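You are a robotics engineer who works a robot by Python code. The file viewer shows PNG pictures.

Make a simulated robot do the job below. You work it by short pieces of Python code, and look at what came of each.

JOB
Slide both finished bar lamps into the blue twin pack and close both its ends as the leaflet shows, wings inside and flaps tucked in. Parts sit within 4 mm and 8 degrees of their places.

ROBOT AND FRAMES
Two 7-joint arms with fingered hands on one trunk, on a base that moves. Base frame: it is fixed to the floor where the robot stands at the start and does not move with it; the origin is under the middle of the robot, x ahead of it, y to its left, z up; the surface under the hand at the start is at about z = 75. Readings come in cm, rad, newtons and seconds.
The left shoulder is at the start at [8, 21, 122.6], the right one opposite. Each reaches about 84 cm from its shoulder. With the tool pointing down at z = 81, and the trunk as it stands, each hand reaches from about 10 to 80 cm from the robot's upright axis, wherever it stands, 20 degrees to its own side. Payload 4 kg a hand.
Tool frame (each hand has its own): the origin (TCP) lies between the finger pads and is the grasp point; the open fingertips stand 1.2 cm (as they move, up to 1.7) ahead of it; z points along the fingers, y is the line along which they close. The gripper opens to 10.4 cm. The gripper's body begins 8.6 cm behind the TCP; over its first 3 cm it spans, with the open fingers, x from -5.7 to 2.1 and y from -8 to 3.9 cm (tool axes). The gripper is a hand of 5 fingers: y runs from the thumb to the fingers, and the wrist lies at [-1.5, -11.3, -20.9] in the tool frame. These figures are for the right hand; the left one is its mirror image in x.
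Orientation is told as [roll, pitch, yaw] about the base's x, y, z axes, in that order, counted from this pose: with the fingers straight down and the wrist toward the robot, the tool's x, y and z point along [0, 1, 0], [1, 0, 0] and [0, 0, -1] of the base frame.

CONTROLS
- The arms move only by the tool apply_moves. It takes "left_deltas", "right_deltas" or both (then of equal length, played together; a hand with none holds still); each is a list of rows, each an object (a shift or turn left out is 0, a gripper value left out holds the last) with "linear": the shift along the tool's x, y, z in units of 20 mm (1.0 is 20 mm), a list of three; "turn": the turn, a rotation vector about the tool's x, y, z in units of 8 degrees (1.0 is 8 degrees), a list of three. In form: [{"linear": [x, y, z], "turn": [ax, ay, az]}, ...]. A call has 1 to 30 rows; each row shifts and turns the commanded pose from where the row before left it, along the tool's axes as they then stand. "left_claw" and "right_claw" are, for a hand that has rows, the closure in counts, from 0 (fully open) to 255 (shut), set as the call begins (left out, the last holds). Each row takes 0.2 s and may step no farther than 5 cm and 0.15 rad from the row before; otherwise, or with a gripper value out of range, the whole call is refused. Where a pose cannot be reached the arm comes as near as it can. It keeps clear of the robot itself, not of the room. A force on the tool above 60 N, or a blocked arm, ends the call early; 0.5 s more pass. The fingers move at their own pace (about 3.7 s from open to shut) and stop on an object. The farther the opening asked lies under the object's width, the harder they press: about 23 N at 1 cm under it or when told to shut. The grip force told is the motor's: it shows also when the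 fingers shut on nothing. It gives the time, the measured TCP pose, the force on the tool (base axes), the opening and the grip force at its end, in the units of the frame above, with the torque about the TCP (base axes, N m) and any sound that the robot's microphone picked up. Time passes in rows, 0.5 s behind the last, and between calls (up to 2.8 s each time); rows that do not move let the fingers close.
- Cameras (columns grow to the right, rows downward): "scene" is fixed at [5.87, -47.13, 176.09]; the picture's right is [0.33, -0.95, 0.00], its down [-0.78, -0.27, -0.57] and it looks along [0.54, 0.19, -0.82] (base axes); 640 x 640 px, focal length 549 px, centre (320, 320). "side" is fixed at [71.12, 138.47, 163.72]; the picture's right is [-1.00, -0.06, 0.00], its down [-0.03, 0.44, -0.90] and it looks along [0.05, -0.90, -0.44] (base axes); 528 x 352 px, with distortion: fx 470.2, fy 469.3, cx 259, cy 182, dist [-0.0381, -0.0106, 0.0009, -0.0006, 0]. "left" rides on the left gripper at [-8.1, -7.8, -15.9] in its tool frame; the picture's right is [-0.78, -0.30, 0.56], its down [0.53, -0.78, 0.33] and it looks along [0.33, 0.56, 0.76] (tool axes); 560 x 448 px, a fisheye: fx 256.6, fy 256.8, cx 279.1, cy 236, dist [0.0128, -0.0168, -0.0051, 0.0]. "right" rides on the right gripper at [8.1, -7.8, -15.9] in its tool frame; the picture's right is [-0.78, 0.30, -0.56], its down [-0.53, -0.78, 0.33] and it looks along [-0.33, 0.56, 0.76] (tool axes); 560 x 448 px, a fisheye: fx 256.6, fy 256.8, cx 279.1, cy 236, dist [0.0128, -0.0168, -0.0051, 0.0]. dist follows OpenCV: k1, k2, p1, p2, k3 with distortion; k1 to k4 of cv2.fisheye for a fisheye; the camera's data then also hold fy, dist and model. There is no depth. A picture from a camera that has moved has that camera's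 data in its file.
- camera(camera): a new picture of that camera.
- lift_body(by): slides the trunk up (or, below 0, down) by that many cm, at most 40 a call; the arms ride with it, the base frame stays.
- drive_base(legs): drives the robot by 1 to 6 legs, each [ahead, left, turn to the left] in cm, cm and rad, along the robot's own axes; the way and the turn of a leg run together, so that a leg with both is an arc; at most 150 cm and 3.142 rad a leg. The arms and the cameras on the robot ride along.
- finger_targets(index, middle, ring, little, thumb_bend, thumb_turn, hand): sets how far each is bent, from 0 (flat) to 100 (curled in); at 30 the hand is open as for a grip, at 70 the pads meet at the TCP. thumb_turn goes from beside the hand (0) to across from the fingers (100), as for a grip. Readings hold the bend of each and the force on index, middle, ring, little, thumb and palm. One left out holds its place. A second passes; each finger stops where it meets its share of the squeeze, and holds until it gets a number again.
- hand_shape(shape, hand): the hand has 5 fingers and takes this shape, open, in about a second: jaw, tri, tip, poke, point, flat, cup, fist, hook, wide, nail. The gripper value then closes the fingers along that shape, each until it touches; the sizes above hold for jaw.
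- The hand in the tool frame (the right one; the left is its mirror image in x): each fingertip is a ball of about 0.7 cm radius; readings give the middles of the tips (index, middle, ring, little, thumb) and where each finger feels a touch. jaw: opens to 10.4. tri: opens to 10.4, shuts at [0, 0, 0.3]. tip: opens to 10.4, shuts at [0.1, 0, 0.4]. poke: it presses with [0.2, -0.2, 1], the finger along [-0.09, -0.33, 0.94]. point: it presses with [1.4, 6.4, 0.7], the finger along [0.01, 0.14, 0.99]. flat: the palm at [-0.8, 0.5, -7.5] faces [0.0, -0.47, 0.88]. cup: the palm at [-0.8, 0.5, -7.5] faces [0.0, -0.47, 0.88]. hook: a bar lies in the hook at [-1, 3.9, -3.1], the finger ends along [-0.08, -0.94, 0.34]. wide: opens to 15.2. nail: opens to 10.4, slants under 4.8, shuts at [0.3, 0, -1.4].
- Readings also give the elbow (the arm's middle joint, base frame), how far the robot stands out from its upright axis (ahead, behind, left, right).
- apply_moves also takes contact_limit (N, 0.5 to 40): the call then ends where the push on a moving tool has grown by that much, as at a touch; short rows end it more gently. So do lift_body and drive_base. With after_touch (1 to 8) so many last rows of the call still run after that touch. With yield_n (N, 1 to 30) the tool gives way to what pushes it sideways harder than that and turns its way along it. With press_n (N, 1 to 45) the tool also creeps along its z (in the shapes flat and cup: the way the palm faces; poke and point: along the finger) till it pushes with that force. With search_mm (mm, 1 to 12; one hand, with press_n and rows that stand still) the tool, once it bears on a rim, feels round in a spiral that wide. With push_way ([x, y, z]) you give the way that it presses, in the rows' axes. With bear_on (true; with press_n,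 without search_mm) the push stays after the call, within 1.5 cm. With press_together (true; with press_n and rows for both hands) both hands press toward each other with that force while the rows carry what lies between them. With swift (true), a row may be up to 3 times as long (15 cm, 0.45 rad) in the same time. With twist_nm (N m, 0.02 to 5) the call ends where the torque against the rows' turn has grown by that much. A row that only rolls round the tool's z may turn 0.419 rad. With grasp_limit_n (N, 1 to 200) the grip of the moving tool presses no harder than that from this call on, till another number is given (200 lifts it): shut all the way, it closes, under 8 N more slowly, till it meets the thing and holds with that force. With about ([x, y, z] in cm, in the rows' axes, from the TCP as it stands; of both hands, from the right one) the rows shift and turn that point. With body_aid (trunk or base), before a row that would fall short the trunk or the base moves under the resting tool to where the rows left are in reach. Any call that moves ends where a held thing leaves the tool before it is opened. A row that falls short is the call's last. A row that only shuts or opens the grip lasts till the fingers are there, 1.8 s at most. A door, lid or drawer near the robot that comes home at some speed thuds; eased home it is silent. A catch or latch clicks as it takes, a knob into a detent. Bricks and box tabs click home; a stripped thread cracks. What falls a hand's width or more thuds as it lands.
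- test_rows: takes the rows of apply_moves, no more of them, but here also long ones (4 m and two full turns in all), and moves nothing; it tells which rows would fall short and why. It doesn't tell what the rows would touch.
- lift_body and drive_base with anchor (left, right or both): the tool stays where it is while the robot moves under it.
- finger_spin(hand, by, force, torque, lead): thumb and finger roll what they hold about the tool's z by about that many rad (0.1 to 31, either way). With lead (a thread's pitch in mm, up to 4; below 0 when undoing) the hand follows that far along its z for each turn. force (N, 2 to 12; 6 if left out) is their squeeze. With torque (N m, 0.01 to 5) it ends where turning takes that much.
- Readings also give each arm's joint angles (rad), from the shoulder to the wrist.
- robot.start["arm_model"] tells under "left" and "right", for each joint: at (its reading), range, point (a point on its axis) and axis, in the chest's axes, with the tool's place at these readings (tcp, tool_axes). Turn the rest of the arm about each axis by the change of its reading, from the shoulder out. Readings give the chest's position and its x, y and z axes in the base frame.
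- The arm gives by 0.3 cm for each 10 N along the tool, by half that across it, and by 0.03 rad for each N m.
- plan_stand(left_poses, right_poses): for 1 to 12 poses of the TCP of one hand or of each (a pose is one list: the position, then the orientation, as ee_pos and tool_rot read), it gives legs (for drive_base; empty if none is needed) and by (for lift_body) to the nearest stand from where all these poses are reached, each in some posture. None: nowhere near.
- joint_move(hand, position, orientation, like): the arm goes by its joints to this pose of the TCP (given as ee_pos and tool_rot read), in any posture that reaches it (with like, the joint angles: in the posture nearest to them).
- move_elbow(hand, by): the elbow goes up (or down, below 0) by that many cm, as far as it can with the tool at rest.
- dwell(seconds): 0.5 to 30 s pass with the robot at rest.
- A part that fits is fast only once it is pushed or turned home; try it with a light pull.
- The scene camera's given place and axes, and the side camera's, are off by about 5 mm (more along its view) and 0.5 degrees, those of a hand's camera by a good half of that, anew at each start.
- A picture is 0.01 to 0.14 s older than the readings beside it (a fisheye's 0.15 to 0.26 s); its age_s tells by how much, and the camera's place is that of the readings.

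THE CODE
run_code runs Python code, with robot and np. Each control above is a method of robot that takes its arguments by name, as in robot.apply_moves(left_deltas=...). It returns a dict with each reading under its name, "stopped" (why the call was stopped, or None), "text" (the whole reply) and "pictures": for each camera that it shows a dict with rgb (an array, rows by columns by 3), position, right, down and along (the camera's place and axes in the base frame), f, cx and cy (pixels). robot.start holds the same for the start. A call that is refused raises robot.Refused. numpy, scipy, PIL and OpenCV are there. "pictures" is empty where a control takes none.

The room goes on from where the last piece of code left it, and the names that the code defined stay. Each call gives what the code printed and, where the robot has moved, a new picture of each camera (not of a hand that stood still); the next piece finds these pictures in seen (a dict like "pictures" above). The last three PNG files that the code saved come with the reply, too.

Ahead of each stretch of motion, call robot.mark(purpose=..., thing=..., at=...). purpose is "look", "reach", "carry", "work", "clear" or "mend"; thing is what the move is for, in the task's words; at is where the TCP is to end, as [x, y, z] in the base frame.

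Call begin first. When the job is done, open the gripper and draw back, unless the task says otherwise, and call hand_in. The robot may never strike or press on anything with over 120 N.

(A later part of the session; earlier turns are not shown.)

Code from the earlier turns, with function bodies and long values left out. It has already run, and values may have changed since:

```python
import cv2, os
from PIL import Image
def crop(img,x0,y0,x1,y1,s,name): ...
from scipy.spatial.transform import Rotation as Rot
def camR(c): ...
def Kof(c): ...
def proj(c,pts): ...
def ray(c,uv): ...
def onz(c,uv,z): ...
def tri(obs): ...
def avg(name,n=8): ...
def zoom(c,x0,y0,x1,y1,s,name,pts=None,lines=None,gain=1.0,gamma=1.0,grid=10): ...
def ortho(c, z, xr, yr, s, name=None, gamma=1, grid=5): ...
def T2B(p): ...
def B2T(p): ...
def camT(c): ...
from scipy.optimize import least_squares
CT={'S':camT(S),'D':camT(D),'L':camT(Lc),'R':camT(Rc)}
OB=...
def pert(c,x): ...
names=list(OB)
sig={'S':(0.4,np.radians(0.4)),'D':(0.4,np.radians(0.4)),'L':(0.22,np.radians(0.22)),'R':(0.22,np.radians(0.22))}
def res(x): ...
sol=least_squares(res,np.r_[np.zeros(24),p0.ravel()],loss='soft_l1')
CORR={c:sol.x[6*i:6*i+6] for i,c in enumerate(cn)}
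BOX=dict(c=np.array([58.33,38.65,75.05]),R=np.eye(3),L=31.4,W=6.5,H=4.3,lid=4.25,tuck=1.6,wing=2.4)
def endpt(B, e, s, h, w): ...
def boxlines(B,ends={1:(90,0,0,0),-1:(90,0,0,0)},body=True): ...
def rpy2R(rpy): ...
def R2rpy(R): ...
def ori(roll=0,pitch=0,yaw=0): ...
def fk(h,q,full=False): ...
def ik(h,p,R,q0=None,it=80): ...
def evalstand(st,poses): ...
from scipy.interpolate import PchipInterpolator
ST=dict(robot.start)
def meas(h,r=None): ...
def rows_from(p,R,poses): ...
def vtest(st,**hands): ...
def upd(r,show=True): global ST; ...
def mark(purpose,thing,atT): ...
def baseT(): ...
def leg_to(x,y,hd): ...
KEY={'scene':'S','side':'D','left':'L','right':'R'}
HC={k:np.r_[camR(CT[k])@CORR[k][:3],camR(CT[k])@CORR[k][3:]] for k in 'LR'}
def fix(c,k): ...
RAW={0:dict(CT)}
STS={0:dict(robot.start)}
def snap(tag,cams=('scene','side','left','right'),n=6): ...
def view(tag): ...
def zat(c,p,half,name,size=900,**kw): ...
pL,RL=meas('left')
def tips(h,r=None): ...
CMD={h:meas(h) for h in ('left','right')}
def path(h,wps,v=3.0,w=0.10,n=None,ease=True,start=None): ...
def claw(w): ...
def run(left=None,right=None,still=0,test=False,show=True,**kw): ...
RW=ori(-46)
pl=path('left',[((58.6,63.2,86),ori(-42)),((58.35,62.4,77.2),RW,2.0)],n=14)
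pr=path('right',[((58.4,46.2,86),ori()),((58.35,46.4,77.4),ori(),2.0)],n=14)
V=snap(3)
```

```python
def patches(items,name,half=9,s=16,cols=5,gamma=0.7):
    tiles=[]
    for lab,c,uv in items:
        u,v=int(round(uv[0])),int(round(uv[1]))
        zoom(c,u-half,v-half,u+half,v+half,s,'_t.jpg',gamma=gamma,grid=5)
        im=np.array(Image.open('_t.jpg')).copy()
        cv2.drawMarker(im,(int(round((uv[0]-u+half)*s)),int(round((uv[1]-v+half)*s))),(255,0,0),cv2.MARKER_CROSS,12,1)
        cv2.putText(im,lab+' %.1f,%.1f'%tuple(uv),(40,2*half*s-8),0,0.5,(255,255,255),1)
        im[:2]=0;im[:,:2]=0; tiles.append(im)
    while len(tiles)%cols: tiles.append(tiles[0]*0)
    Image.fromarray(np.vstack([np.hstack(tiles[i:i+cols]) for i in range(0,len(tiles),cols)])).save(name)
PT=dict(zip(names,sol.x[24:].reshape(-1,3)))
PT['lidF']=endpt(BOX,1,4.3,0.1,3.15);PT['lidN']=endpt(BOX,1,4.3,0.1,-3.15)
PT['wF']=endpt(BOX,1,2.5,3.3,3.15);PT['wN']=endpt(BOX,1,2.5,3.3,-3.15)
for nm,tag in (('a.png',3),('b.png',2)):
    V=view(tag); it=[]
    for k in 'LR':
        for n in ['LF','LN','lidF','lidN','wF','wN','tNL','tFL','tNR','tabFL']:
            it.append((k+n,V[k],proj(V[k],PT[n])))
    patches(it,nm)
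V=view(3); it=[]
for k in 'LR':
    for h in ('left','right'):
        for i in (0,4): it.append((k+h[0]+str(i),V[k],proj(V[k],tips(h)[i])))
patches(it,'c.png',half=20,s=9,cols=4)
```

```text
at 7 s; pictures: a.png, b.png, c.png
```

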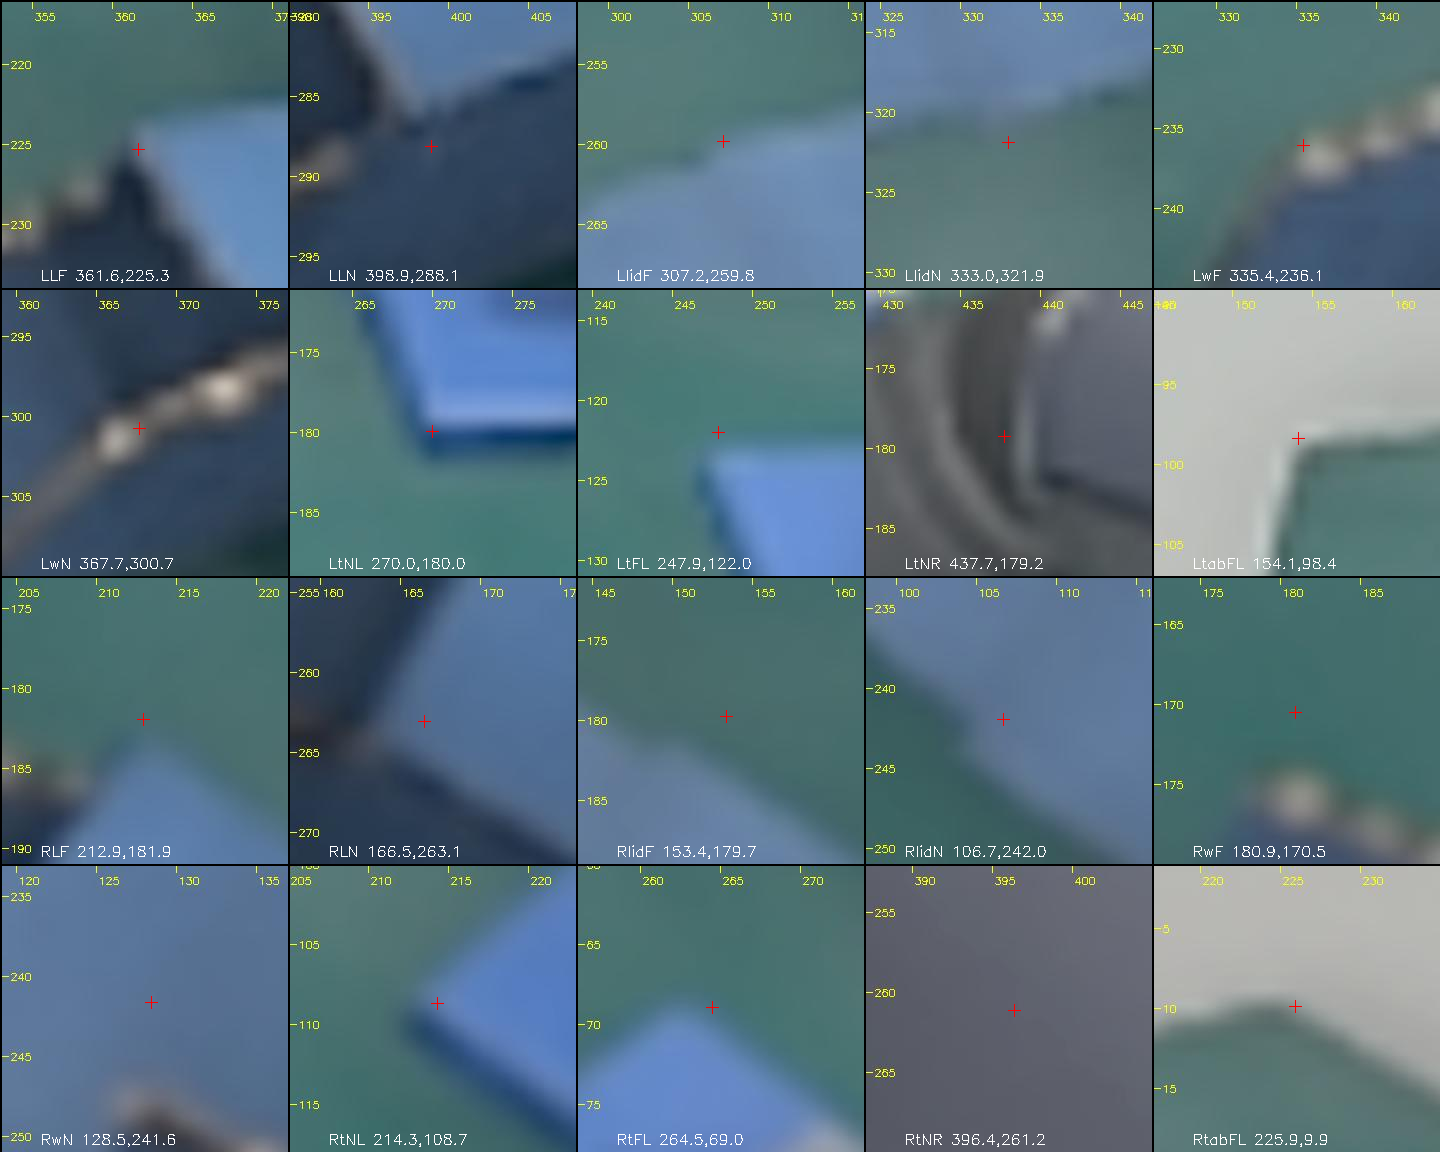

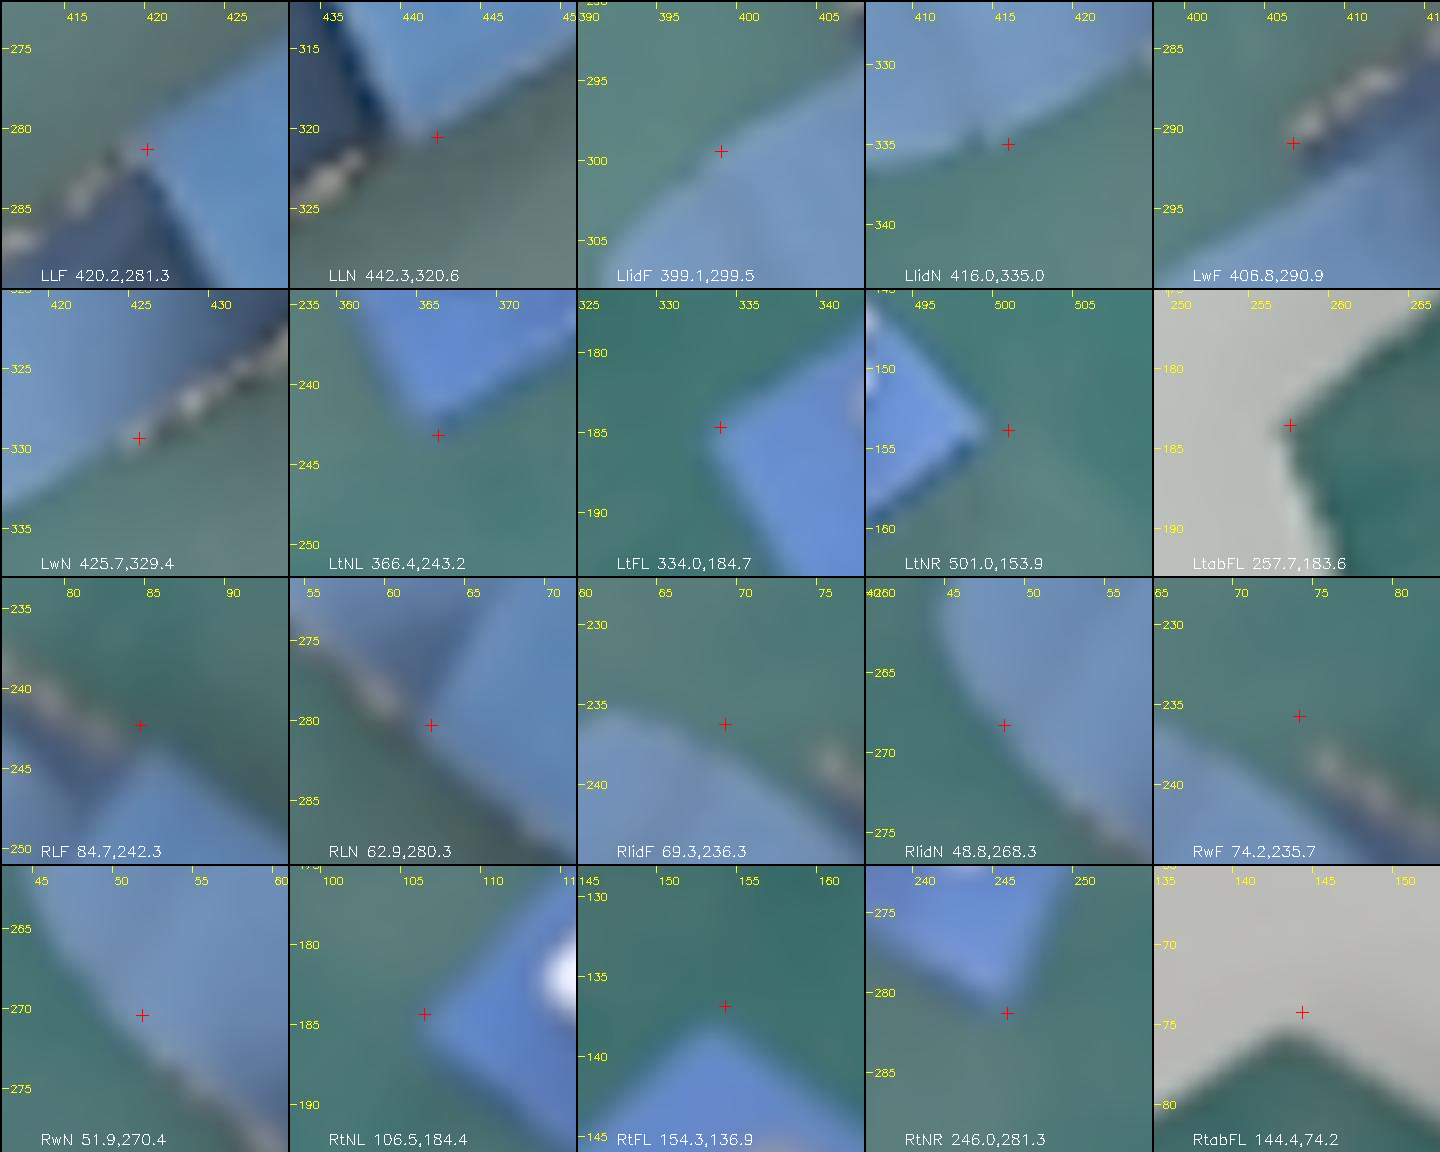

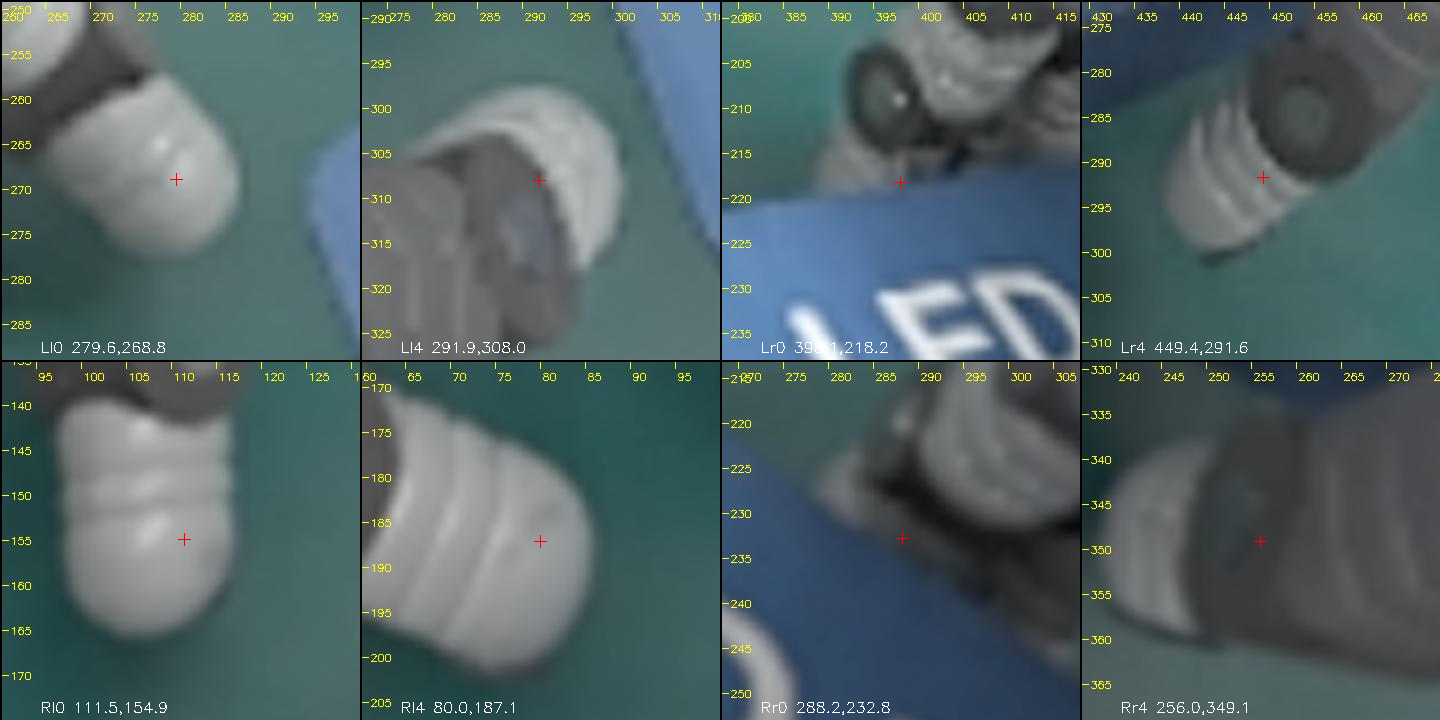

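```python
OBS=[(0,c,n,uv,0.7) for n in OB for c,uv in OB[n].items()]
for tag,k,d in [(3,'L',{'LF':(361,223.6),'LN':(398.5,287.3),'lidF':(306.4,259.8),'lidN':(331.2,321.4),'wF':(335,237),'wN':(365.3,302),'tNL':(269.4,180),'tFL':(247,123),'tabFL':(153.6,99)}),
 (3,'R',{'LF':(212.7,182.4),'LN':(162.8,264.6),'lidF':(149.7,181),'lidN':(104,243.6),'wF':(178.8,175),'wN':(126.4,247.4),'tNL':(212.6,108.6),'tFL':(263,68.5),'tabFL':(225,9.4)}),
 (2,'L',{'LF':(419.8,280.2),'LN':(440.3,321.3),'lidF':(398.2,299.5),'lidN':(414.8,335.5),'wF':(406.5,290.3),'wN':(424.5,330),'tNL':(365.4,243.4),'tFL':(332.8,185),'tNR':(499.8,153.9),'tabFL':(256.7,183.7)}),
 (2,'R',{'LF':(85.5,243.4),'LN':(62,280.5),'tNL':(106.2,185.2),'tFL':(153.2,137.7),'tNR':(245.6,281.2),'tabFL':(143.4,75)})]:
    OBS+=[(tag,k,n,uv,0.5) for n,uv in d.items()]
TOBS=[(3,'L','left',0,(278.3,269.0)),(3,'L','left',4,(290.8,307.9)),(3,'R','left',0,(107.3,156.3)),(3,'R','left',4,(75,190)),(3,'L','right',4,(445.2,293)),(3,'R','right',4,(249.8,348.5))]
def BA():
    global PT
    ns=sorted({o[2] for o in OBS}); vs=sorted({(o[0],o[1]) for o in OBS+TOBS if o[1] in 'LR'},key=str)
    def unpack(x):
        CORR['S'],CORR['D'],HC['L'],HC['R']=x[:6],x[6:12],x[12:18],x[18:24]
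        return dict(zip(vs,x[24:24+6*len(vs)].reshape(-1,6))),dict(zip(ns,x[24+6*len(vs):].reshape(-1,3)))
    def res(x):
        nz,pt=unpack(x); cs={}
        def cam(t,k):
            if (t,k) not in cs:
                c=fix(RAW[t][k],k); cs[t,k]=pert(c,nz[t,k]) if k in 'LR' else c
            return cs[t,k]
        r=[(proj(cam(t,k),pt[n])-uv)/s for t,k,n,uv,s in OBS]
        r+=[(proj(cam(t,k),tips(h,STS[t])[i])-uv)/0.8 for t,k,h,i,uv in TOBS]
        for i,c in enumerate('SDLR'): r+=[x[6*i:6*i+3]/sig[c][0],x[6*i+3:6*i+6]/sig[c][1]]
        for v in vs: r+=[nz[v][:3]/0.04,nz[v][3:]/0.0012]
        return np.concatenate(r)
    x0=np.r_[CORR['S'],CORR['D'],HC['L'],HC['R'],np.zeros(6*len(vs)),np.array([PT[n] for n in ns]).ravel()]
    s=least_squares(res,x0,loss='soft_l1'); nz,pt=unpack(s.x); PT.update(pt)
    print('rms',np.sqrt((s.fun**2).mean()),np.abs(s.fun).max())
    for k in 'LR': print(k,HC[k][:3],np.degrees(HC[k][3:]))
    for v in vs: print(v,nz[v][:3],np.degrees(nz[v][3:]))
    for n in ns: print(n,pt[n])
BA()
```

```text
rms 0.5159431775274242 2.190814412895321
L [ 0.09 -0.25 -0.19] [ 0.01  0.1  -0.22]
R [ 0.35 -0.2  -0.03] [-0.14 -0.23  0.03]
(0, 'L') [0.01 0.01 0.  ] [0.02 0.   0.04]
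(0, 'R') [-0.01 -0.   -0.  ] [-0.01  0.02  0.02]
(2, 'L') [ 0.01 -0.01 -0.  ] [-0.02 -0.02  0.01]
(2, 'R') [0.01 0.01 0.02] [ 0.04 -0.06 -0.01]
(3, 'L') [-0.03  0.    0.01] [-0.01 -0.01 -0.05]
(3, 'R') [ 0.01 -0.01 -0.01] [-0.03  0.04 -0.01]
LF [61.67 54.23 79.52]
LN [55.09 54.13 79.51]
RF [61.74 22.76 79.65]
RN [55.28 22.8  79.62]
h1 [85.04 56.02 76.14]
h2 [84.74 45.55 76.13]
knob [84.89 50.74 78.15]
lfBL [74.14 16.55 75.4 ]
lfBR [ 73.84 -25.56  75.34]
lfTL [ 88.96  16.2  101.72]
lfTR [ 88.84 -25.6  101.65]
lidF [61.47 58.57 75.25]
lidN [55.22 58.56 75.12]
tFL [87.21 58.69 75.61]
tFR [86.56 27.7  75.74]
tNL [72.82 58.97 75.43]
tNR [72.22 28.   75.53]
tabFL [102.22  74.82  74.91]
wF [61.57 56.55 78.17]
wN [55.18 56.6  78.01]
at 7 s; pictures: none, as the robot has not moved
```

```python
BOX=dict(c=np.array([58.44,38.48,75.02]),R=Rot.from_euler('z',np.radians(0.2)).as_matrix(),L=31.4,W=6.55,H=4.48,lid=4.35,tuck=1.62,wing=2.4)
BOX0={k:(v.copy() if hasattr(v,'copy') else v) for k,v in BOX.items()}
def boxlines(B,ends={1:(90,0,0,0),-1:(90,0,0,0)},body=True):
    W,H=B['W']/2,B['H']; Ls=[]
    if body:
        for e in (1,-1): Ls.append([endpt(B,e,0,h,w) for h,w in [(0,-W),(H,-W),(H,W),(0,W),(0,-W)]])
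        for h,w in [(0,-W),(H,-W),(H,W)]: Ls.append([endpt(B,1,0,h,w),endpt(B,-1,0,h,w)])
    for e,(th,ph,wn,wf) in ends.items():
        if th is not None:
            th=np.radians(th);ph=np.radians(ph); hg=np.array(B.get('hinge',[0.04,0.08]))
            c=hg+B['lid']*np.array([np.sin(th),np.cos(th)]); d=np.array([np.sin(th-ph),np.cos(th-ph)])
            w=3.12
            Ls.append([endpt(B,e,*hg,-w),endpt(B,e,*c,-w),endpt(B,e,*c,w),endpt(B,e,*hg,w)])
            t=B['tuck']; pr=[(0,3.02),(0.5,2.95),(0.85,2.65),(1,2.15)]
            Ls.append([endpt(B,e,*(c+d*t*a),-b) for a,b in pr]+[endpt(B,e,*(c+d*t*a),b) for a,b in pr[::-1]])
        for sg,a in ((-1,wn),(1,wf)):
            if a is None: continue
            a=np.radians(a); l=B['wing']; w0=sg*(W-0.08); s=l*np.cos(a); w1=w0-sg*l*np.sin(a)
            Ls.append([endpt(B,e,0,0.25,w0),endpt(B,e,s,0.35,w1),endpt(B,e,s,3.08,w1),endpt(B,e,0,H-0.35,w0)])
    return Ls
def fp(B,e,s,h,w=0,R=None):
    R=RW if R is None else R
    return (endpt(B,e,s,h,w)-R@np.array([0.04*e,0,0.35]),R)
mark('reach','twin pack and its left wings',fp(BOX,1,1.7,2.3)[0])
pl=path('left',[fp(BOX,1,1.75,2.3)],n=14)
r=run(pl,[],still=2,left_claw=claw(8.0),right_claw=255,grasp_limit_n=12)
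print(r['text'])
V=snap(4)
zat(V['L'],(58.3,56,77),75,'a.png',gamma=0.7,lines=boxlines(BOX),pts=tips('left'))
zat(V['R'],(58.3,56,77),75,'b.png',gamma=0.7,lines=boxlines(BOX),pts=tips('left'))
```

```text
t 10.8 stopped: None ['right_touch: [[0.59, 2.91, 0.37], [-1.1, 2.77, 0.49], [-2.63, 2.81, 0.05], -, [0.07, -3.61, 0.25]]']
  left [58.32 55.99 77.71] [-46.01  -0.06  -0.  ] F [-0.22  0.33  0.  ] M [ 0.01 -0.    0.03] w 7.82 g 0.0 [0.0, 0.0, 0.1, 0.0, 0.0, 0.0]
  right [58.44 46.19 77.5 ] [-0.11  0.17  0.17] F [-0.44  0.31  0.  ] M [-0.02 -0.04 -0.01] w 5.87 g 11.7 [5.8, 3.3, 1.8, 0.0, 11.0, 0.0]
  dev left [-0.06 -0.16  0.12] [-0.01 -0.06 -0.  ]
  dev right [ 0.09 -0.21  0.1 ] [-0.11  0.17  0.17]
t: 10.8
left_ee_pos: [79.51, 14.64, 77.71]
left_tool_rot: [-0.803, -0.001, -0.583]
left_ft_force: [0.0, 0.4, 0.0]
left_mean force: [0.08, -0.14, -0.21]
left_wrist_torque: [0.01, -0.01, 0.03]
left_gripper_width: 7.82
left_finger_force: 0.0
left_shape: tip
left_bend: [39.0, 93.0, 95.0, 96.0, 40.0, 99.0]
left_finger forces: [0.0, 0.0, 0.1, 0.0, 0.0, 0.0]
left_fingertips: [[0.05, 4.67, 0.39], [0.77, -0.4, -4.67], [2.51, -0.72, -5.47], [3.64, -0.84, -6.2], [0.03, -4.8, 0.27]]
left_joint angles: [0.024, -0.213, 0.058, 1.628, 0.948, -0.895, -0.227]
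left_elbow: [52.53, 48.73, 93.55]
right_ee_pos: [74.22, 6.39, 77.5]
right_tool_rot: [-0.002, 0.003, -0.58]
right_ft_force: [-0.2, 0.5, 0.0]
right_mean force: [0.39, -0.22, 0.08]
right_wrist_torque: [-0.04, -0.02, -0.01]
right_gripper_width: 5.87
right_finger_force: 11.7
right_shape: jaw
right_bend: [50.0, 50.0, 50.0, 45.0, 46.0, 99.0]
right_finger forces: [5.8, 3.3, 1.8, 0.0, 11.0, 0.0]
right_fingertips: [[0.55, 3.31, 0.46], [-1.1, 3.38, 0.46], [-2.81, 3.33, 0.12], [-4.23, 4.17, -1.14], [0.13, -4.07, 0.36]]
right_touch: [[0.59, 2.91, 0.37], [-1.1, 2.77, 0.49], [-2.63, 2.81, 0.05], -, [0.07, -3.61, 0.25]]
right_joint angles: [-0.518, -0.005, -0.143, 1.707, -0.414, -1.203, 0.721]
right_elbow: [34.53, 8.89, 92.63]
left joints allow a turn about the tool's z of: [2.793, -2.967]
right joints allow a turn about the tool's z of: [2.793, -4.014]
trunk travel left (down, up): [-60.1, 23.9]
robot x, y, heading: [41.5, 31.01, -0.573]
stands out: [47.7, 27.0, 29.2, 29.8]
chest position: [41.49, 31.01, 122.51]
chest axes: [[0.8406, -0.5417, -0.0013], [0.5417, 0.8406, -0.0002], [0.0013, -0.0005, 1.0]]
at 11 s; pictures: scene, right, left, side, a.png, b.png
```

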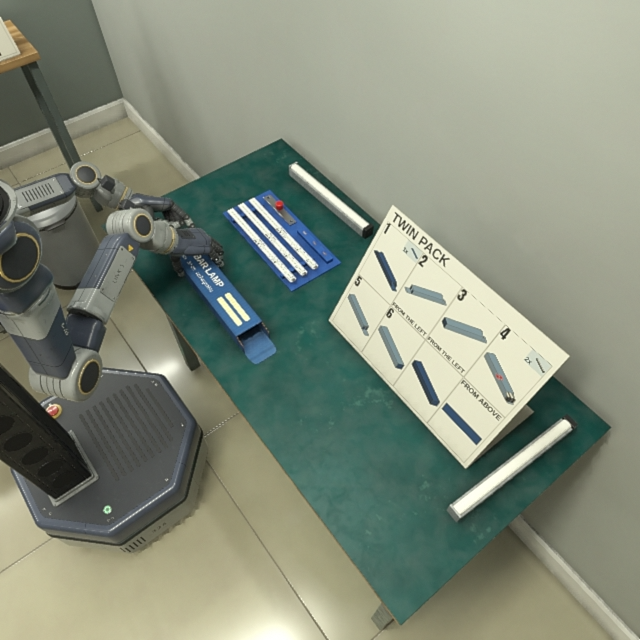

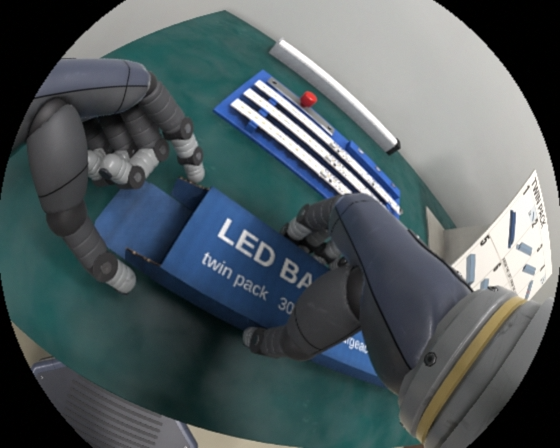

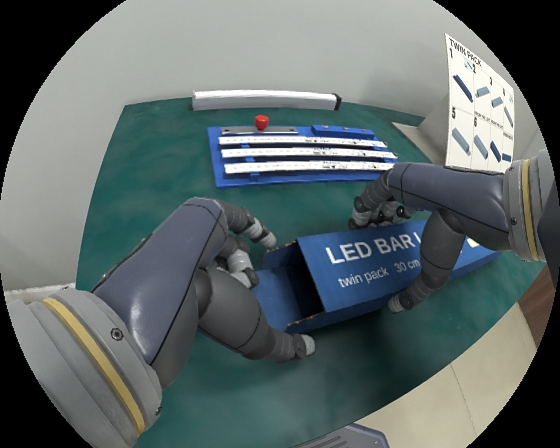

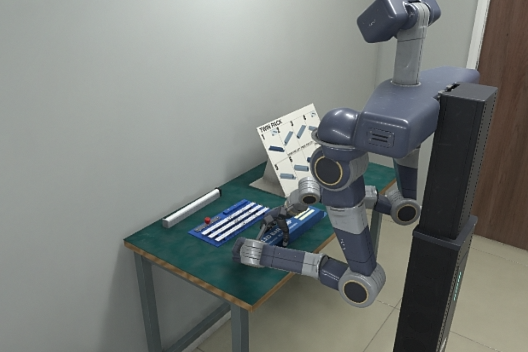

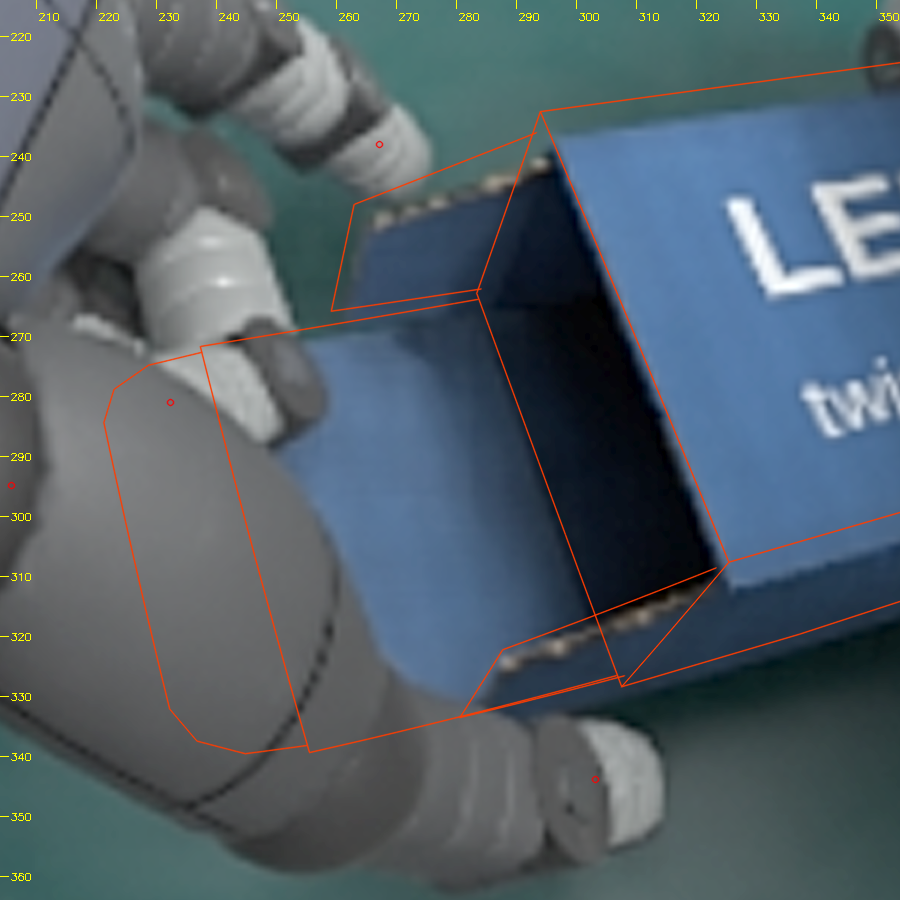

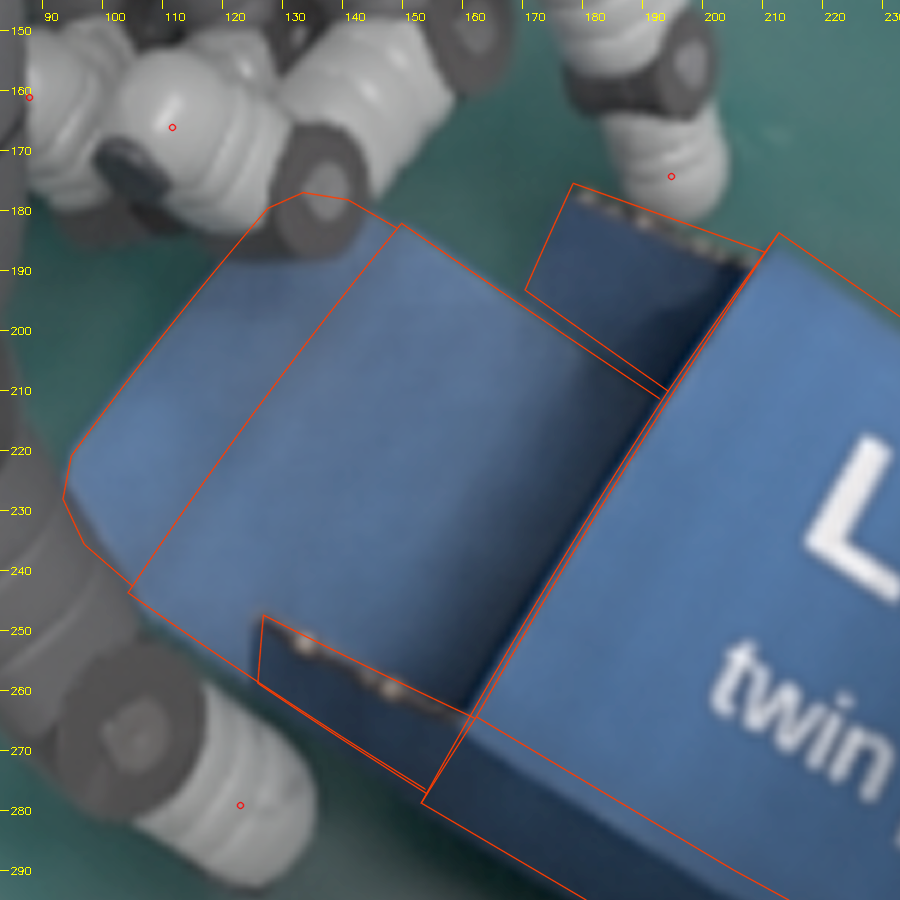

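```python
from scipy.ndimage import gaussian_filter, map_coordinates
GW=np.arange(-2.9,2.91,0.08); GY=np.arange(-15.2,15.21,0.08)
def topimg(c,B,ysel=slice(None)):
    W_,Y_=np.meshgrid(GW,GY[ysel],indexing='ij')
    pts=np.stack([W_,Y_,np.full_like(W_,B['H'])],-1)@B['R'].T+B['c']
    uv=proj(c,pts); g=c['rgb'][...,0].astype(float)
    return map_coordinates(g,[uv[...,1],uv[...,0]],order=1,mode='nearest')
def nrm(a,sg):
    a=gaussian_filter(a,sg)-gaussian_filter(a,sg*3+3); return a/a.std()
def movebox(B,x,about=None):
    about=B['c'] if about is None else np.array(about); Rm=Rot.from_rotvec(x[3:]).as_matrix()
    return {**B,'c':about+Rm@(B['c']-about)+x[:3],'R':Rm@B['R']}
def track(B,cams,dof=(0,1,5),T=None,sgs=(5,2.5,1.5),quiet=False):
    T=TEMPL if T is None else T
    x=np.zeros(len(dof)); sc=np.array([1,1,1,.1,.1,.1])
    def full(x):
        f=np.zeros(6); f[list(dof)]=x; return f*sc
    for sg in sgs:
        sel=[(GY>=a)&(GY<=b) for c,a,b in cams]; Ts=[nrm(T[:,s],sg) for s in sel]
        def res(x):
            B2=movebox(B,full(x-1))
            return np.concatenate([(nrm(topimg(c,B2,s),sg)-t)[::2,::2].ravel() for (c,a,b),s,t in zip(cams,sel,Ts)])
        s_=least_squares(res,x+1,loss='soft_l1',f_scale=0.4,diff_step=0.01,max_nfev=25); x=s_.x-1
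    B2=movebox(B,full(x))
    if not quiet: print('rms %.2f'%np.sqrt((s_.fun**2).mean()),'Lmouth',endpt(B2,1,0,B['H'],0),'Rmouth',endpt(B2,-1,0,B['H'],0),'rot',np.degrees(Rot.from_matrix(B2['R']).as_rotvec()))
    return B2
def lin(a): lo,hi=np.percentile(a,[30,99]); return (a-lo)/(hi-lo)
t2L=topimg(view(2)['L'],BOX0); t2R=topimg(view(2)['R'],BOX0); t0L=topimg(view(0)['L'],BOX0); t0R=topimg(view(0)['R'],BOX0); t3R=topimg(view(3)['R'],BOX0); t3L=topimg(view(3)['L'],BOX0); t2S=topimg(view(2)['S'],BOX0)
TEMPL=np.where(GY[None]>-3.5,(lin(t2L)+lin(t2R))/2,(lin(t0L)+lin(t0R))/2)
Image.fromarray(np.clip(np.vstack([a[::-1,::-1] for a in (TEMPL*180+40,t2L,t2R,t0L,t3R,t3L,t2S)]),0,255).astype(np.uint8)).resize((762,1022)).save('a.png')
for tag in (3,4):
    V=view(tag)
    track(BOX0,[(V['L'],6.5,15.2)]); track(BOX0,[(V['R'],7.5,15.2)]); track(BOX0,[(V['S'],-15,2)])
    B4=track(BOX0,[(V['L'],6.5,15.2),(V['R'],7.5,15.2),(V['S'],-15,2)],dof=(0,1,2,3,4,5))
```

```text
rms 0.24 Lmouth [58.51 54.14 79.5 ] Rmouth [58.81 22.74 79.5 ] rot [0.   0.   0.55]
rms 0.29 Lmouth [58.46 54.11 79.5 ] Rmouth [58.94 22.71 79.5 ] rot [0.   0.   0.88]
rms 0.21 Lmouth [58.66 54.3  79.5 ] Rmouth [58.29 22.9  79.5 ] rot [ 0.    0.   -0.68]
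rms 0.26 Lmouth [58.59 54.16 79.47] Rmouth [58.23 22.76 79.78] rot [-0.58  0.53 -0.65]
rms 0.29 Lmouth [58.04 54.24 79.5 ] Rmouth [57.7  22.85 79.5 ] rot [ 0.    0.   -0.63]
rms 0.29 Lmouth [58.25 54.14 79.5 ] Rmouth [57.92 22.74 79.5 ] rot [ 0.   0.  -0.6]
rms 0.20 Lmouth [58.43 54.28 79.5 ] Rmouth [57.45 22.9  79.5 ] rot [ 0.   0.  -1.8]
rms 0.39 Lmouth [58.29 54.16 79.31] Rmouth [57.42 22.77 79.78] rot [-0.88 -1.81 -1.57]
at 11 s; pictures: a.png
```

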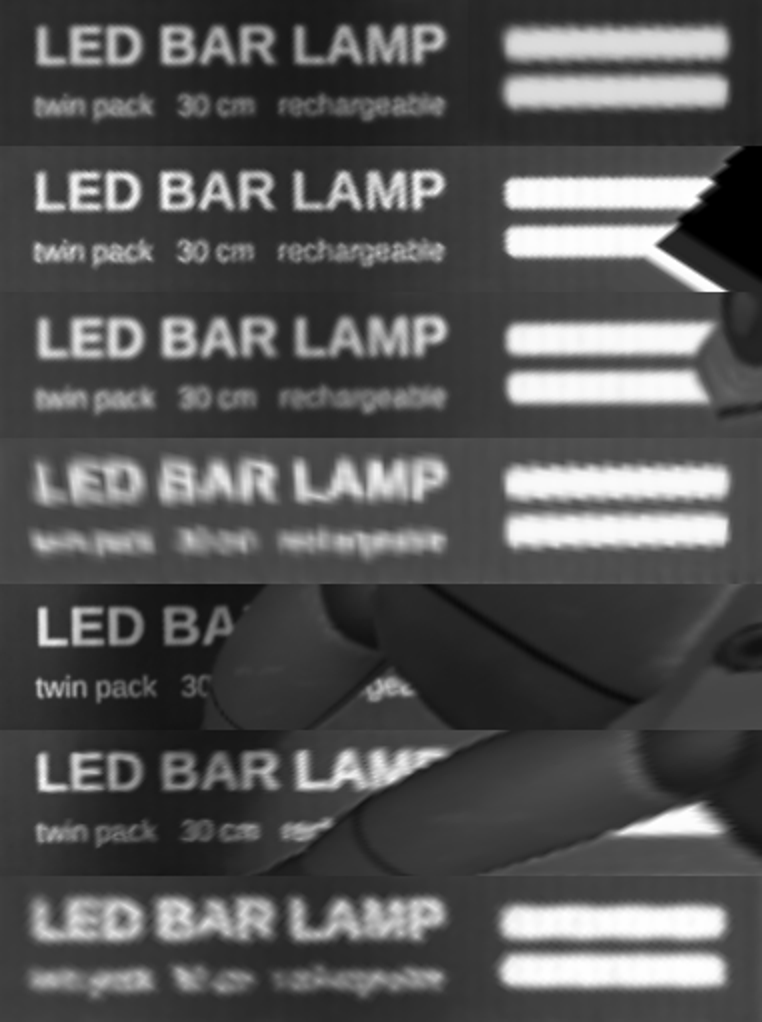

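```python
def setbox(mouth,e,yaw):
    R=Rot.from_euler('z',np.radians(yaw)).as_matrix()
    return {**BOX0,'R':R,'c':np.array([mouth[0],mouth[1],BOX0['c'][2]])-R@np.array([0,e*15.7,0])}
BOX=setbox((58.1,54.2),1,-1.0)
CMD['left']=meas('left')
mark('work','left wings',fp(BOX,1,0.6,2.2)[0])
pl=path('left',[fp(BOX,1,1.7,2.2,0.05)],n=7)
pl+=path('left',[fp(BOX,1,0.6,2.2,0.05)],n=6,start=pl[-1])
r=run(pl,still=3,left_claw=claw(1.8))
print(ST['left_mean force'],ST.get('left_touch'),ST['left_fingertips'])
V=snap(5)
def show(V,B,e,ang,h,half=60,names=('a.png','b.png'),cams='LR',at=(1.5,2.8),body=True):
    for k,nm in zip(cams,names):
        zat(V[k],endpt(B,e,at[0],at[1],0),half,nm,gamma=0.65,lines=boxlines(B,{e:ang},body) if ang else None,pts=tips(h)[[0,4]])
show(V,BOX,1,(90,0,95,95),'left')
```

```text
t 15.1 stopped: None ['left_touch: [[-0.25, 1.64, 1.22], -, -, -, [-0.28, -1.8, 1.25]]', 'right_touch: [[0.54, 2.83, 0.41], [-1.1, 2.93, 0.34], [-2.85, 2.76, 0.06], -, [0.0, -3.65, 0.33]]']
  left [58.1  55.12 77.2 ] [-45.95  -0.11   0.17] F [-0.44 -0.05  0.7 ] M [0.02 0.01 0.05] w 1.91 g 1.8 [0.5, 0.0, 0.0, 0.0, 0.5, 0.0]
  right [58.44 46.18 77.5 ] [-0.11  0.17  0.17] F [-0.53 -1.55  0.6 ] M [ 0.   -0.02 -0.03] w 5.86 g 12.2 [5.8, 3.5, 2.1, 0.1, 11.5, 0.0]
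  dev left [-0.06  0.1  -0.29] [ 0.05 -0.11  0.17]
[0.63, 0.76, -0.03] [[-0.25, 1.64, 1.22], None, None, None, [-0.28, -1.8, 1.25]] [[-0.08, 1.53, 0.39], [0.84, -0.41, -4.89], [2.52, -0.64, -5.66], [3.59, -0.85, -6.31], [0.07, -1.41, 0.24]]
at 15 s; pictures: scene, left, side, a.png, b.png
```

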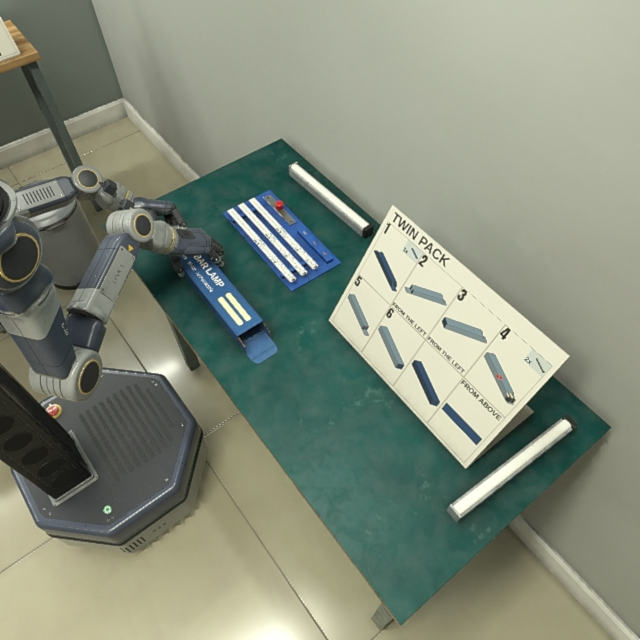

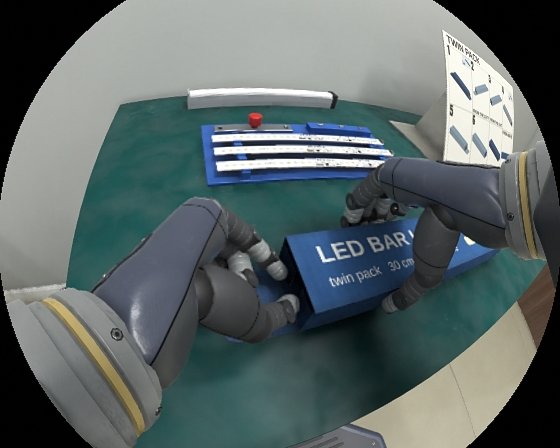

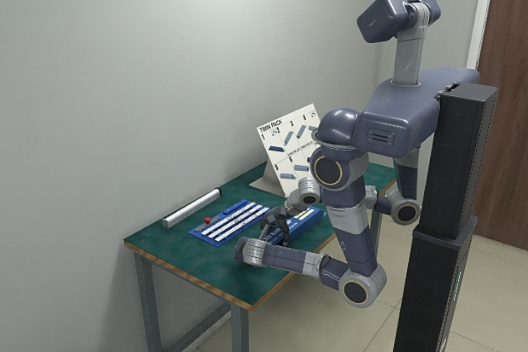

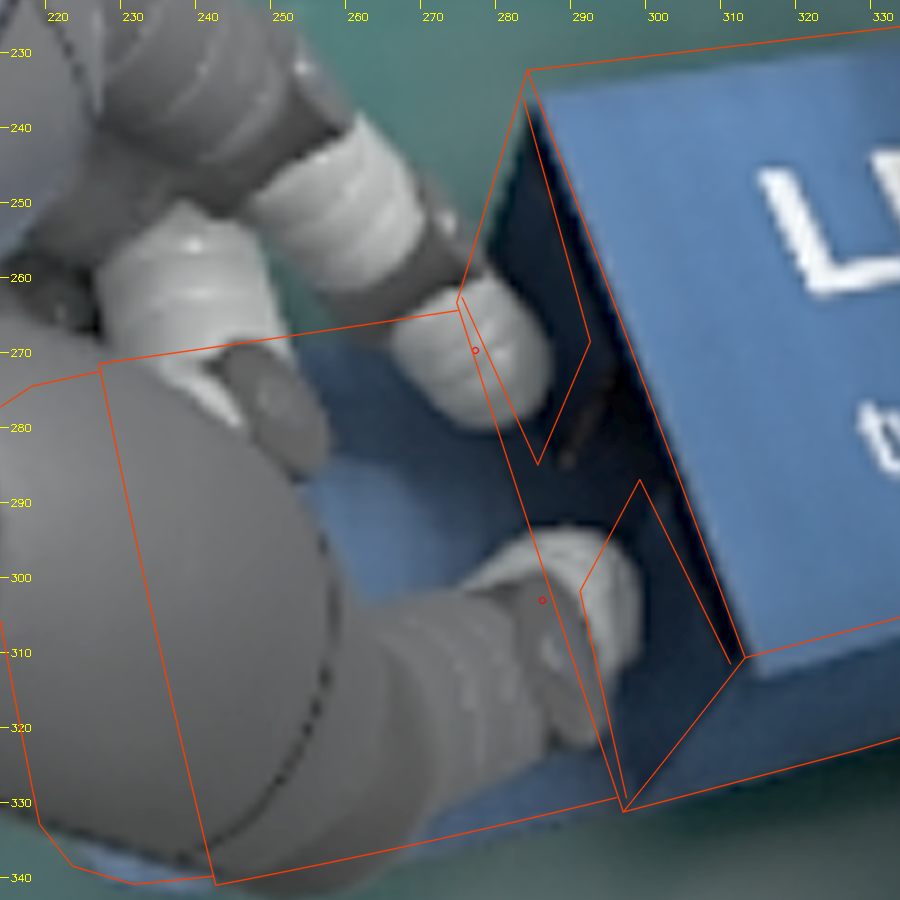

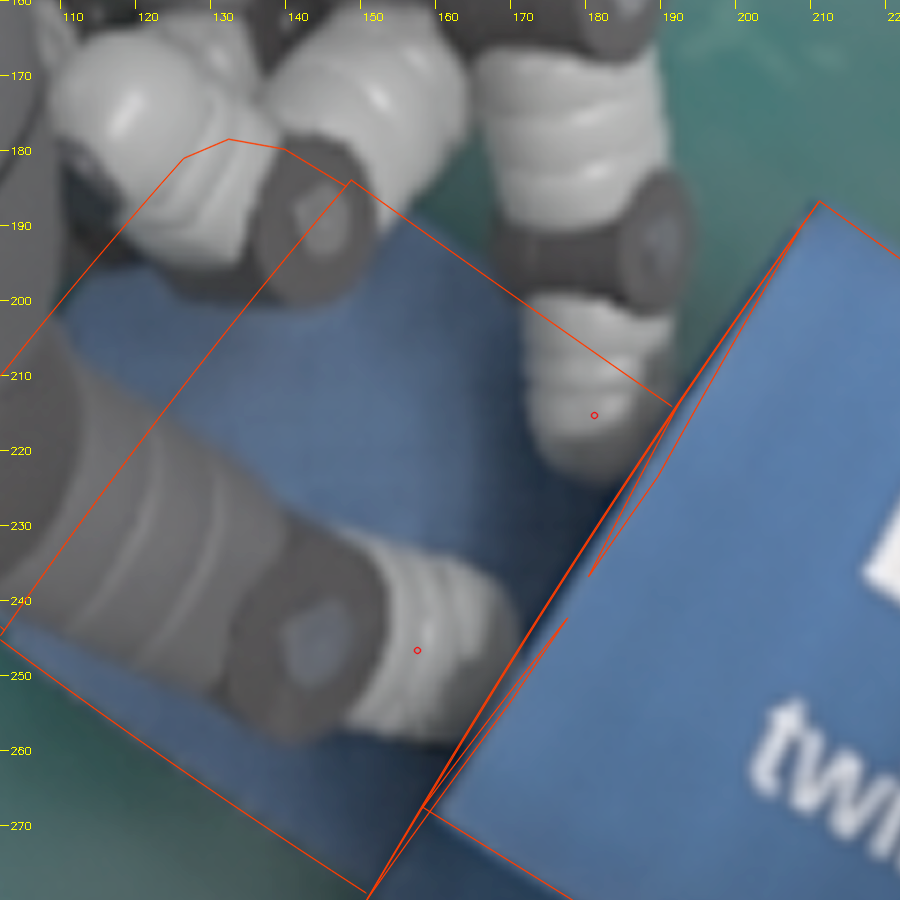

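```python
def tilt(B,e,deg):
    ax=B['R'][:,0]*np.radians(deg)*e
    return movebox(B,np.r_[0,0,0,ax],about=endpt(B,-e,0,0,0))
def carry(B,B2,pose):
    Rm=B2['R']@B['R'].T; return (B2['c']+Rm@(pose[0]-B['c']),Rm@pose[1])
HOLD=CMD['right']; BT=tilt(BOX,1,5)
mark('work','left flap',fp(BT,1,5.9,-1.7)[0])
pl=path('left',[fp(BOX,1,5.2,2.5),fp(BOX,1,7.5,1.9)],n=5)
pl+=path('left',[fp(BOX,1,7.3,1.55)],n=3,start=pl[-1])
pl+=path('left',[fp(BT,1,5.9,-1.7)],n=2,start=pl[-1])
pr=[carry(BOX,tilt(BOX,1,a),HOLD) for a in (0,0,0.2,0.7,1.7,3.1,4.4,5)]
print(pl[-1][0])
r=run(pl,pr,still=1)
V=snap(6)
show(V,BT,1,(90,0,80,80),'left',half=70,at=(2.5,2))
for t in (3,4,5,6):
    p,R=meas('left',STS[t]); c=RAW[t]['L']; print(R.T@(c['position']-p),(R.T@c['along'])*100)
```

```text
[58.2  60.33 76.85]
t 16.2 stopped: stopped in row 4 (left hand): the held thing left the tool; the commanded pose is now the measured one ['right_touch: [[0.46, 2.87, 0.35], [-1.14, 2.88, 0.39], [-2.84, 2.85, 0.04], -, [0.03, -3.67, 0.29]]']
  left [58.29 60.47 77.49] [-46.12  -0.06  -0.  ] F [ 0.77 -0.45  0.2 ] M [0.01 0.01 0.01] w 1.49 g 0.0 [0.0, 0.1, 0.0, 0.0, 0.0, 0.1]
  right [58.4  46.42 77.81] [ 0.29 -0.06  0.17] F [ 0.47  0.19 -0.2 ] M [0.02 0.   0.  ] w 5.87 g 11.7 [6.0, 3.3, 2.5, 0.0, 11.8, 0.0]
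  dev left [0.08 0.14 0.64] [-0.12 -0.06 -0.  ]
  dev right [ 0.06  0.31 -1.64] [-4.71  0.02  0.17]
[ -8.13  -7.75 -16.06] [33.4  55.51 76.18]
[ -7.97  -7.87 -15.77] [33.53 55.67 76.01]
[ -8.16  -7.81 -15.91] [33.35 55.35 76.31]
[ -8.31  -7.84 -15.81] [33.51 55.52 76.11]
at 16 s; pictures: scene, left, side, a.png, b.png
```

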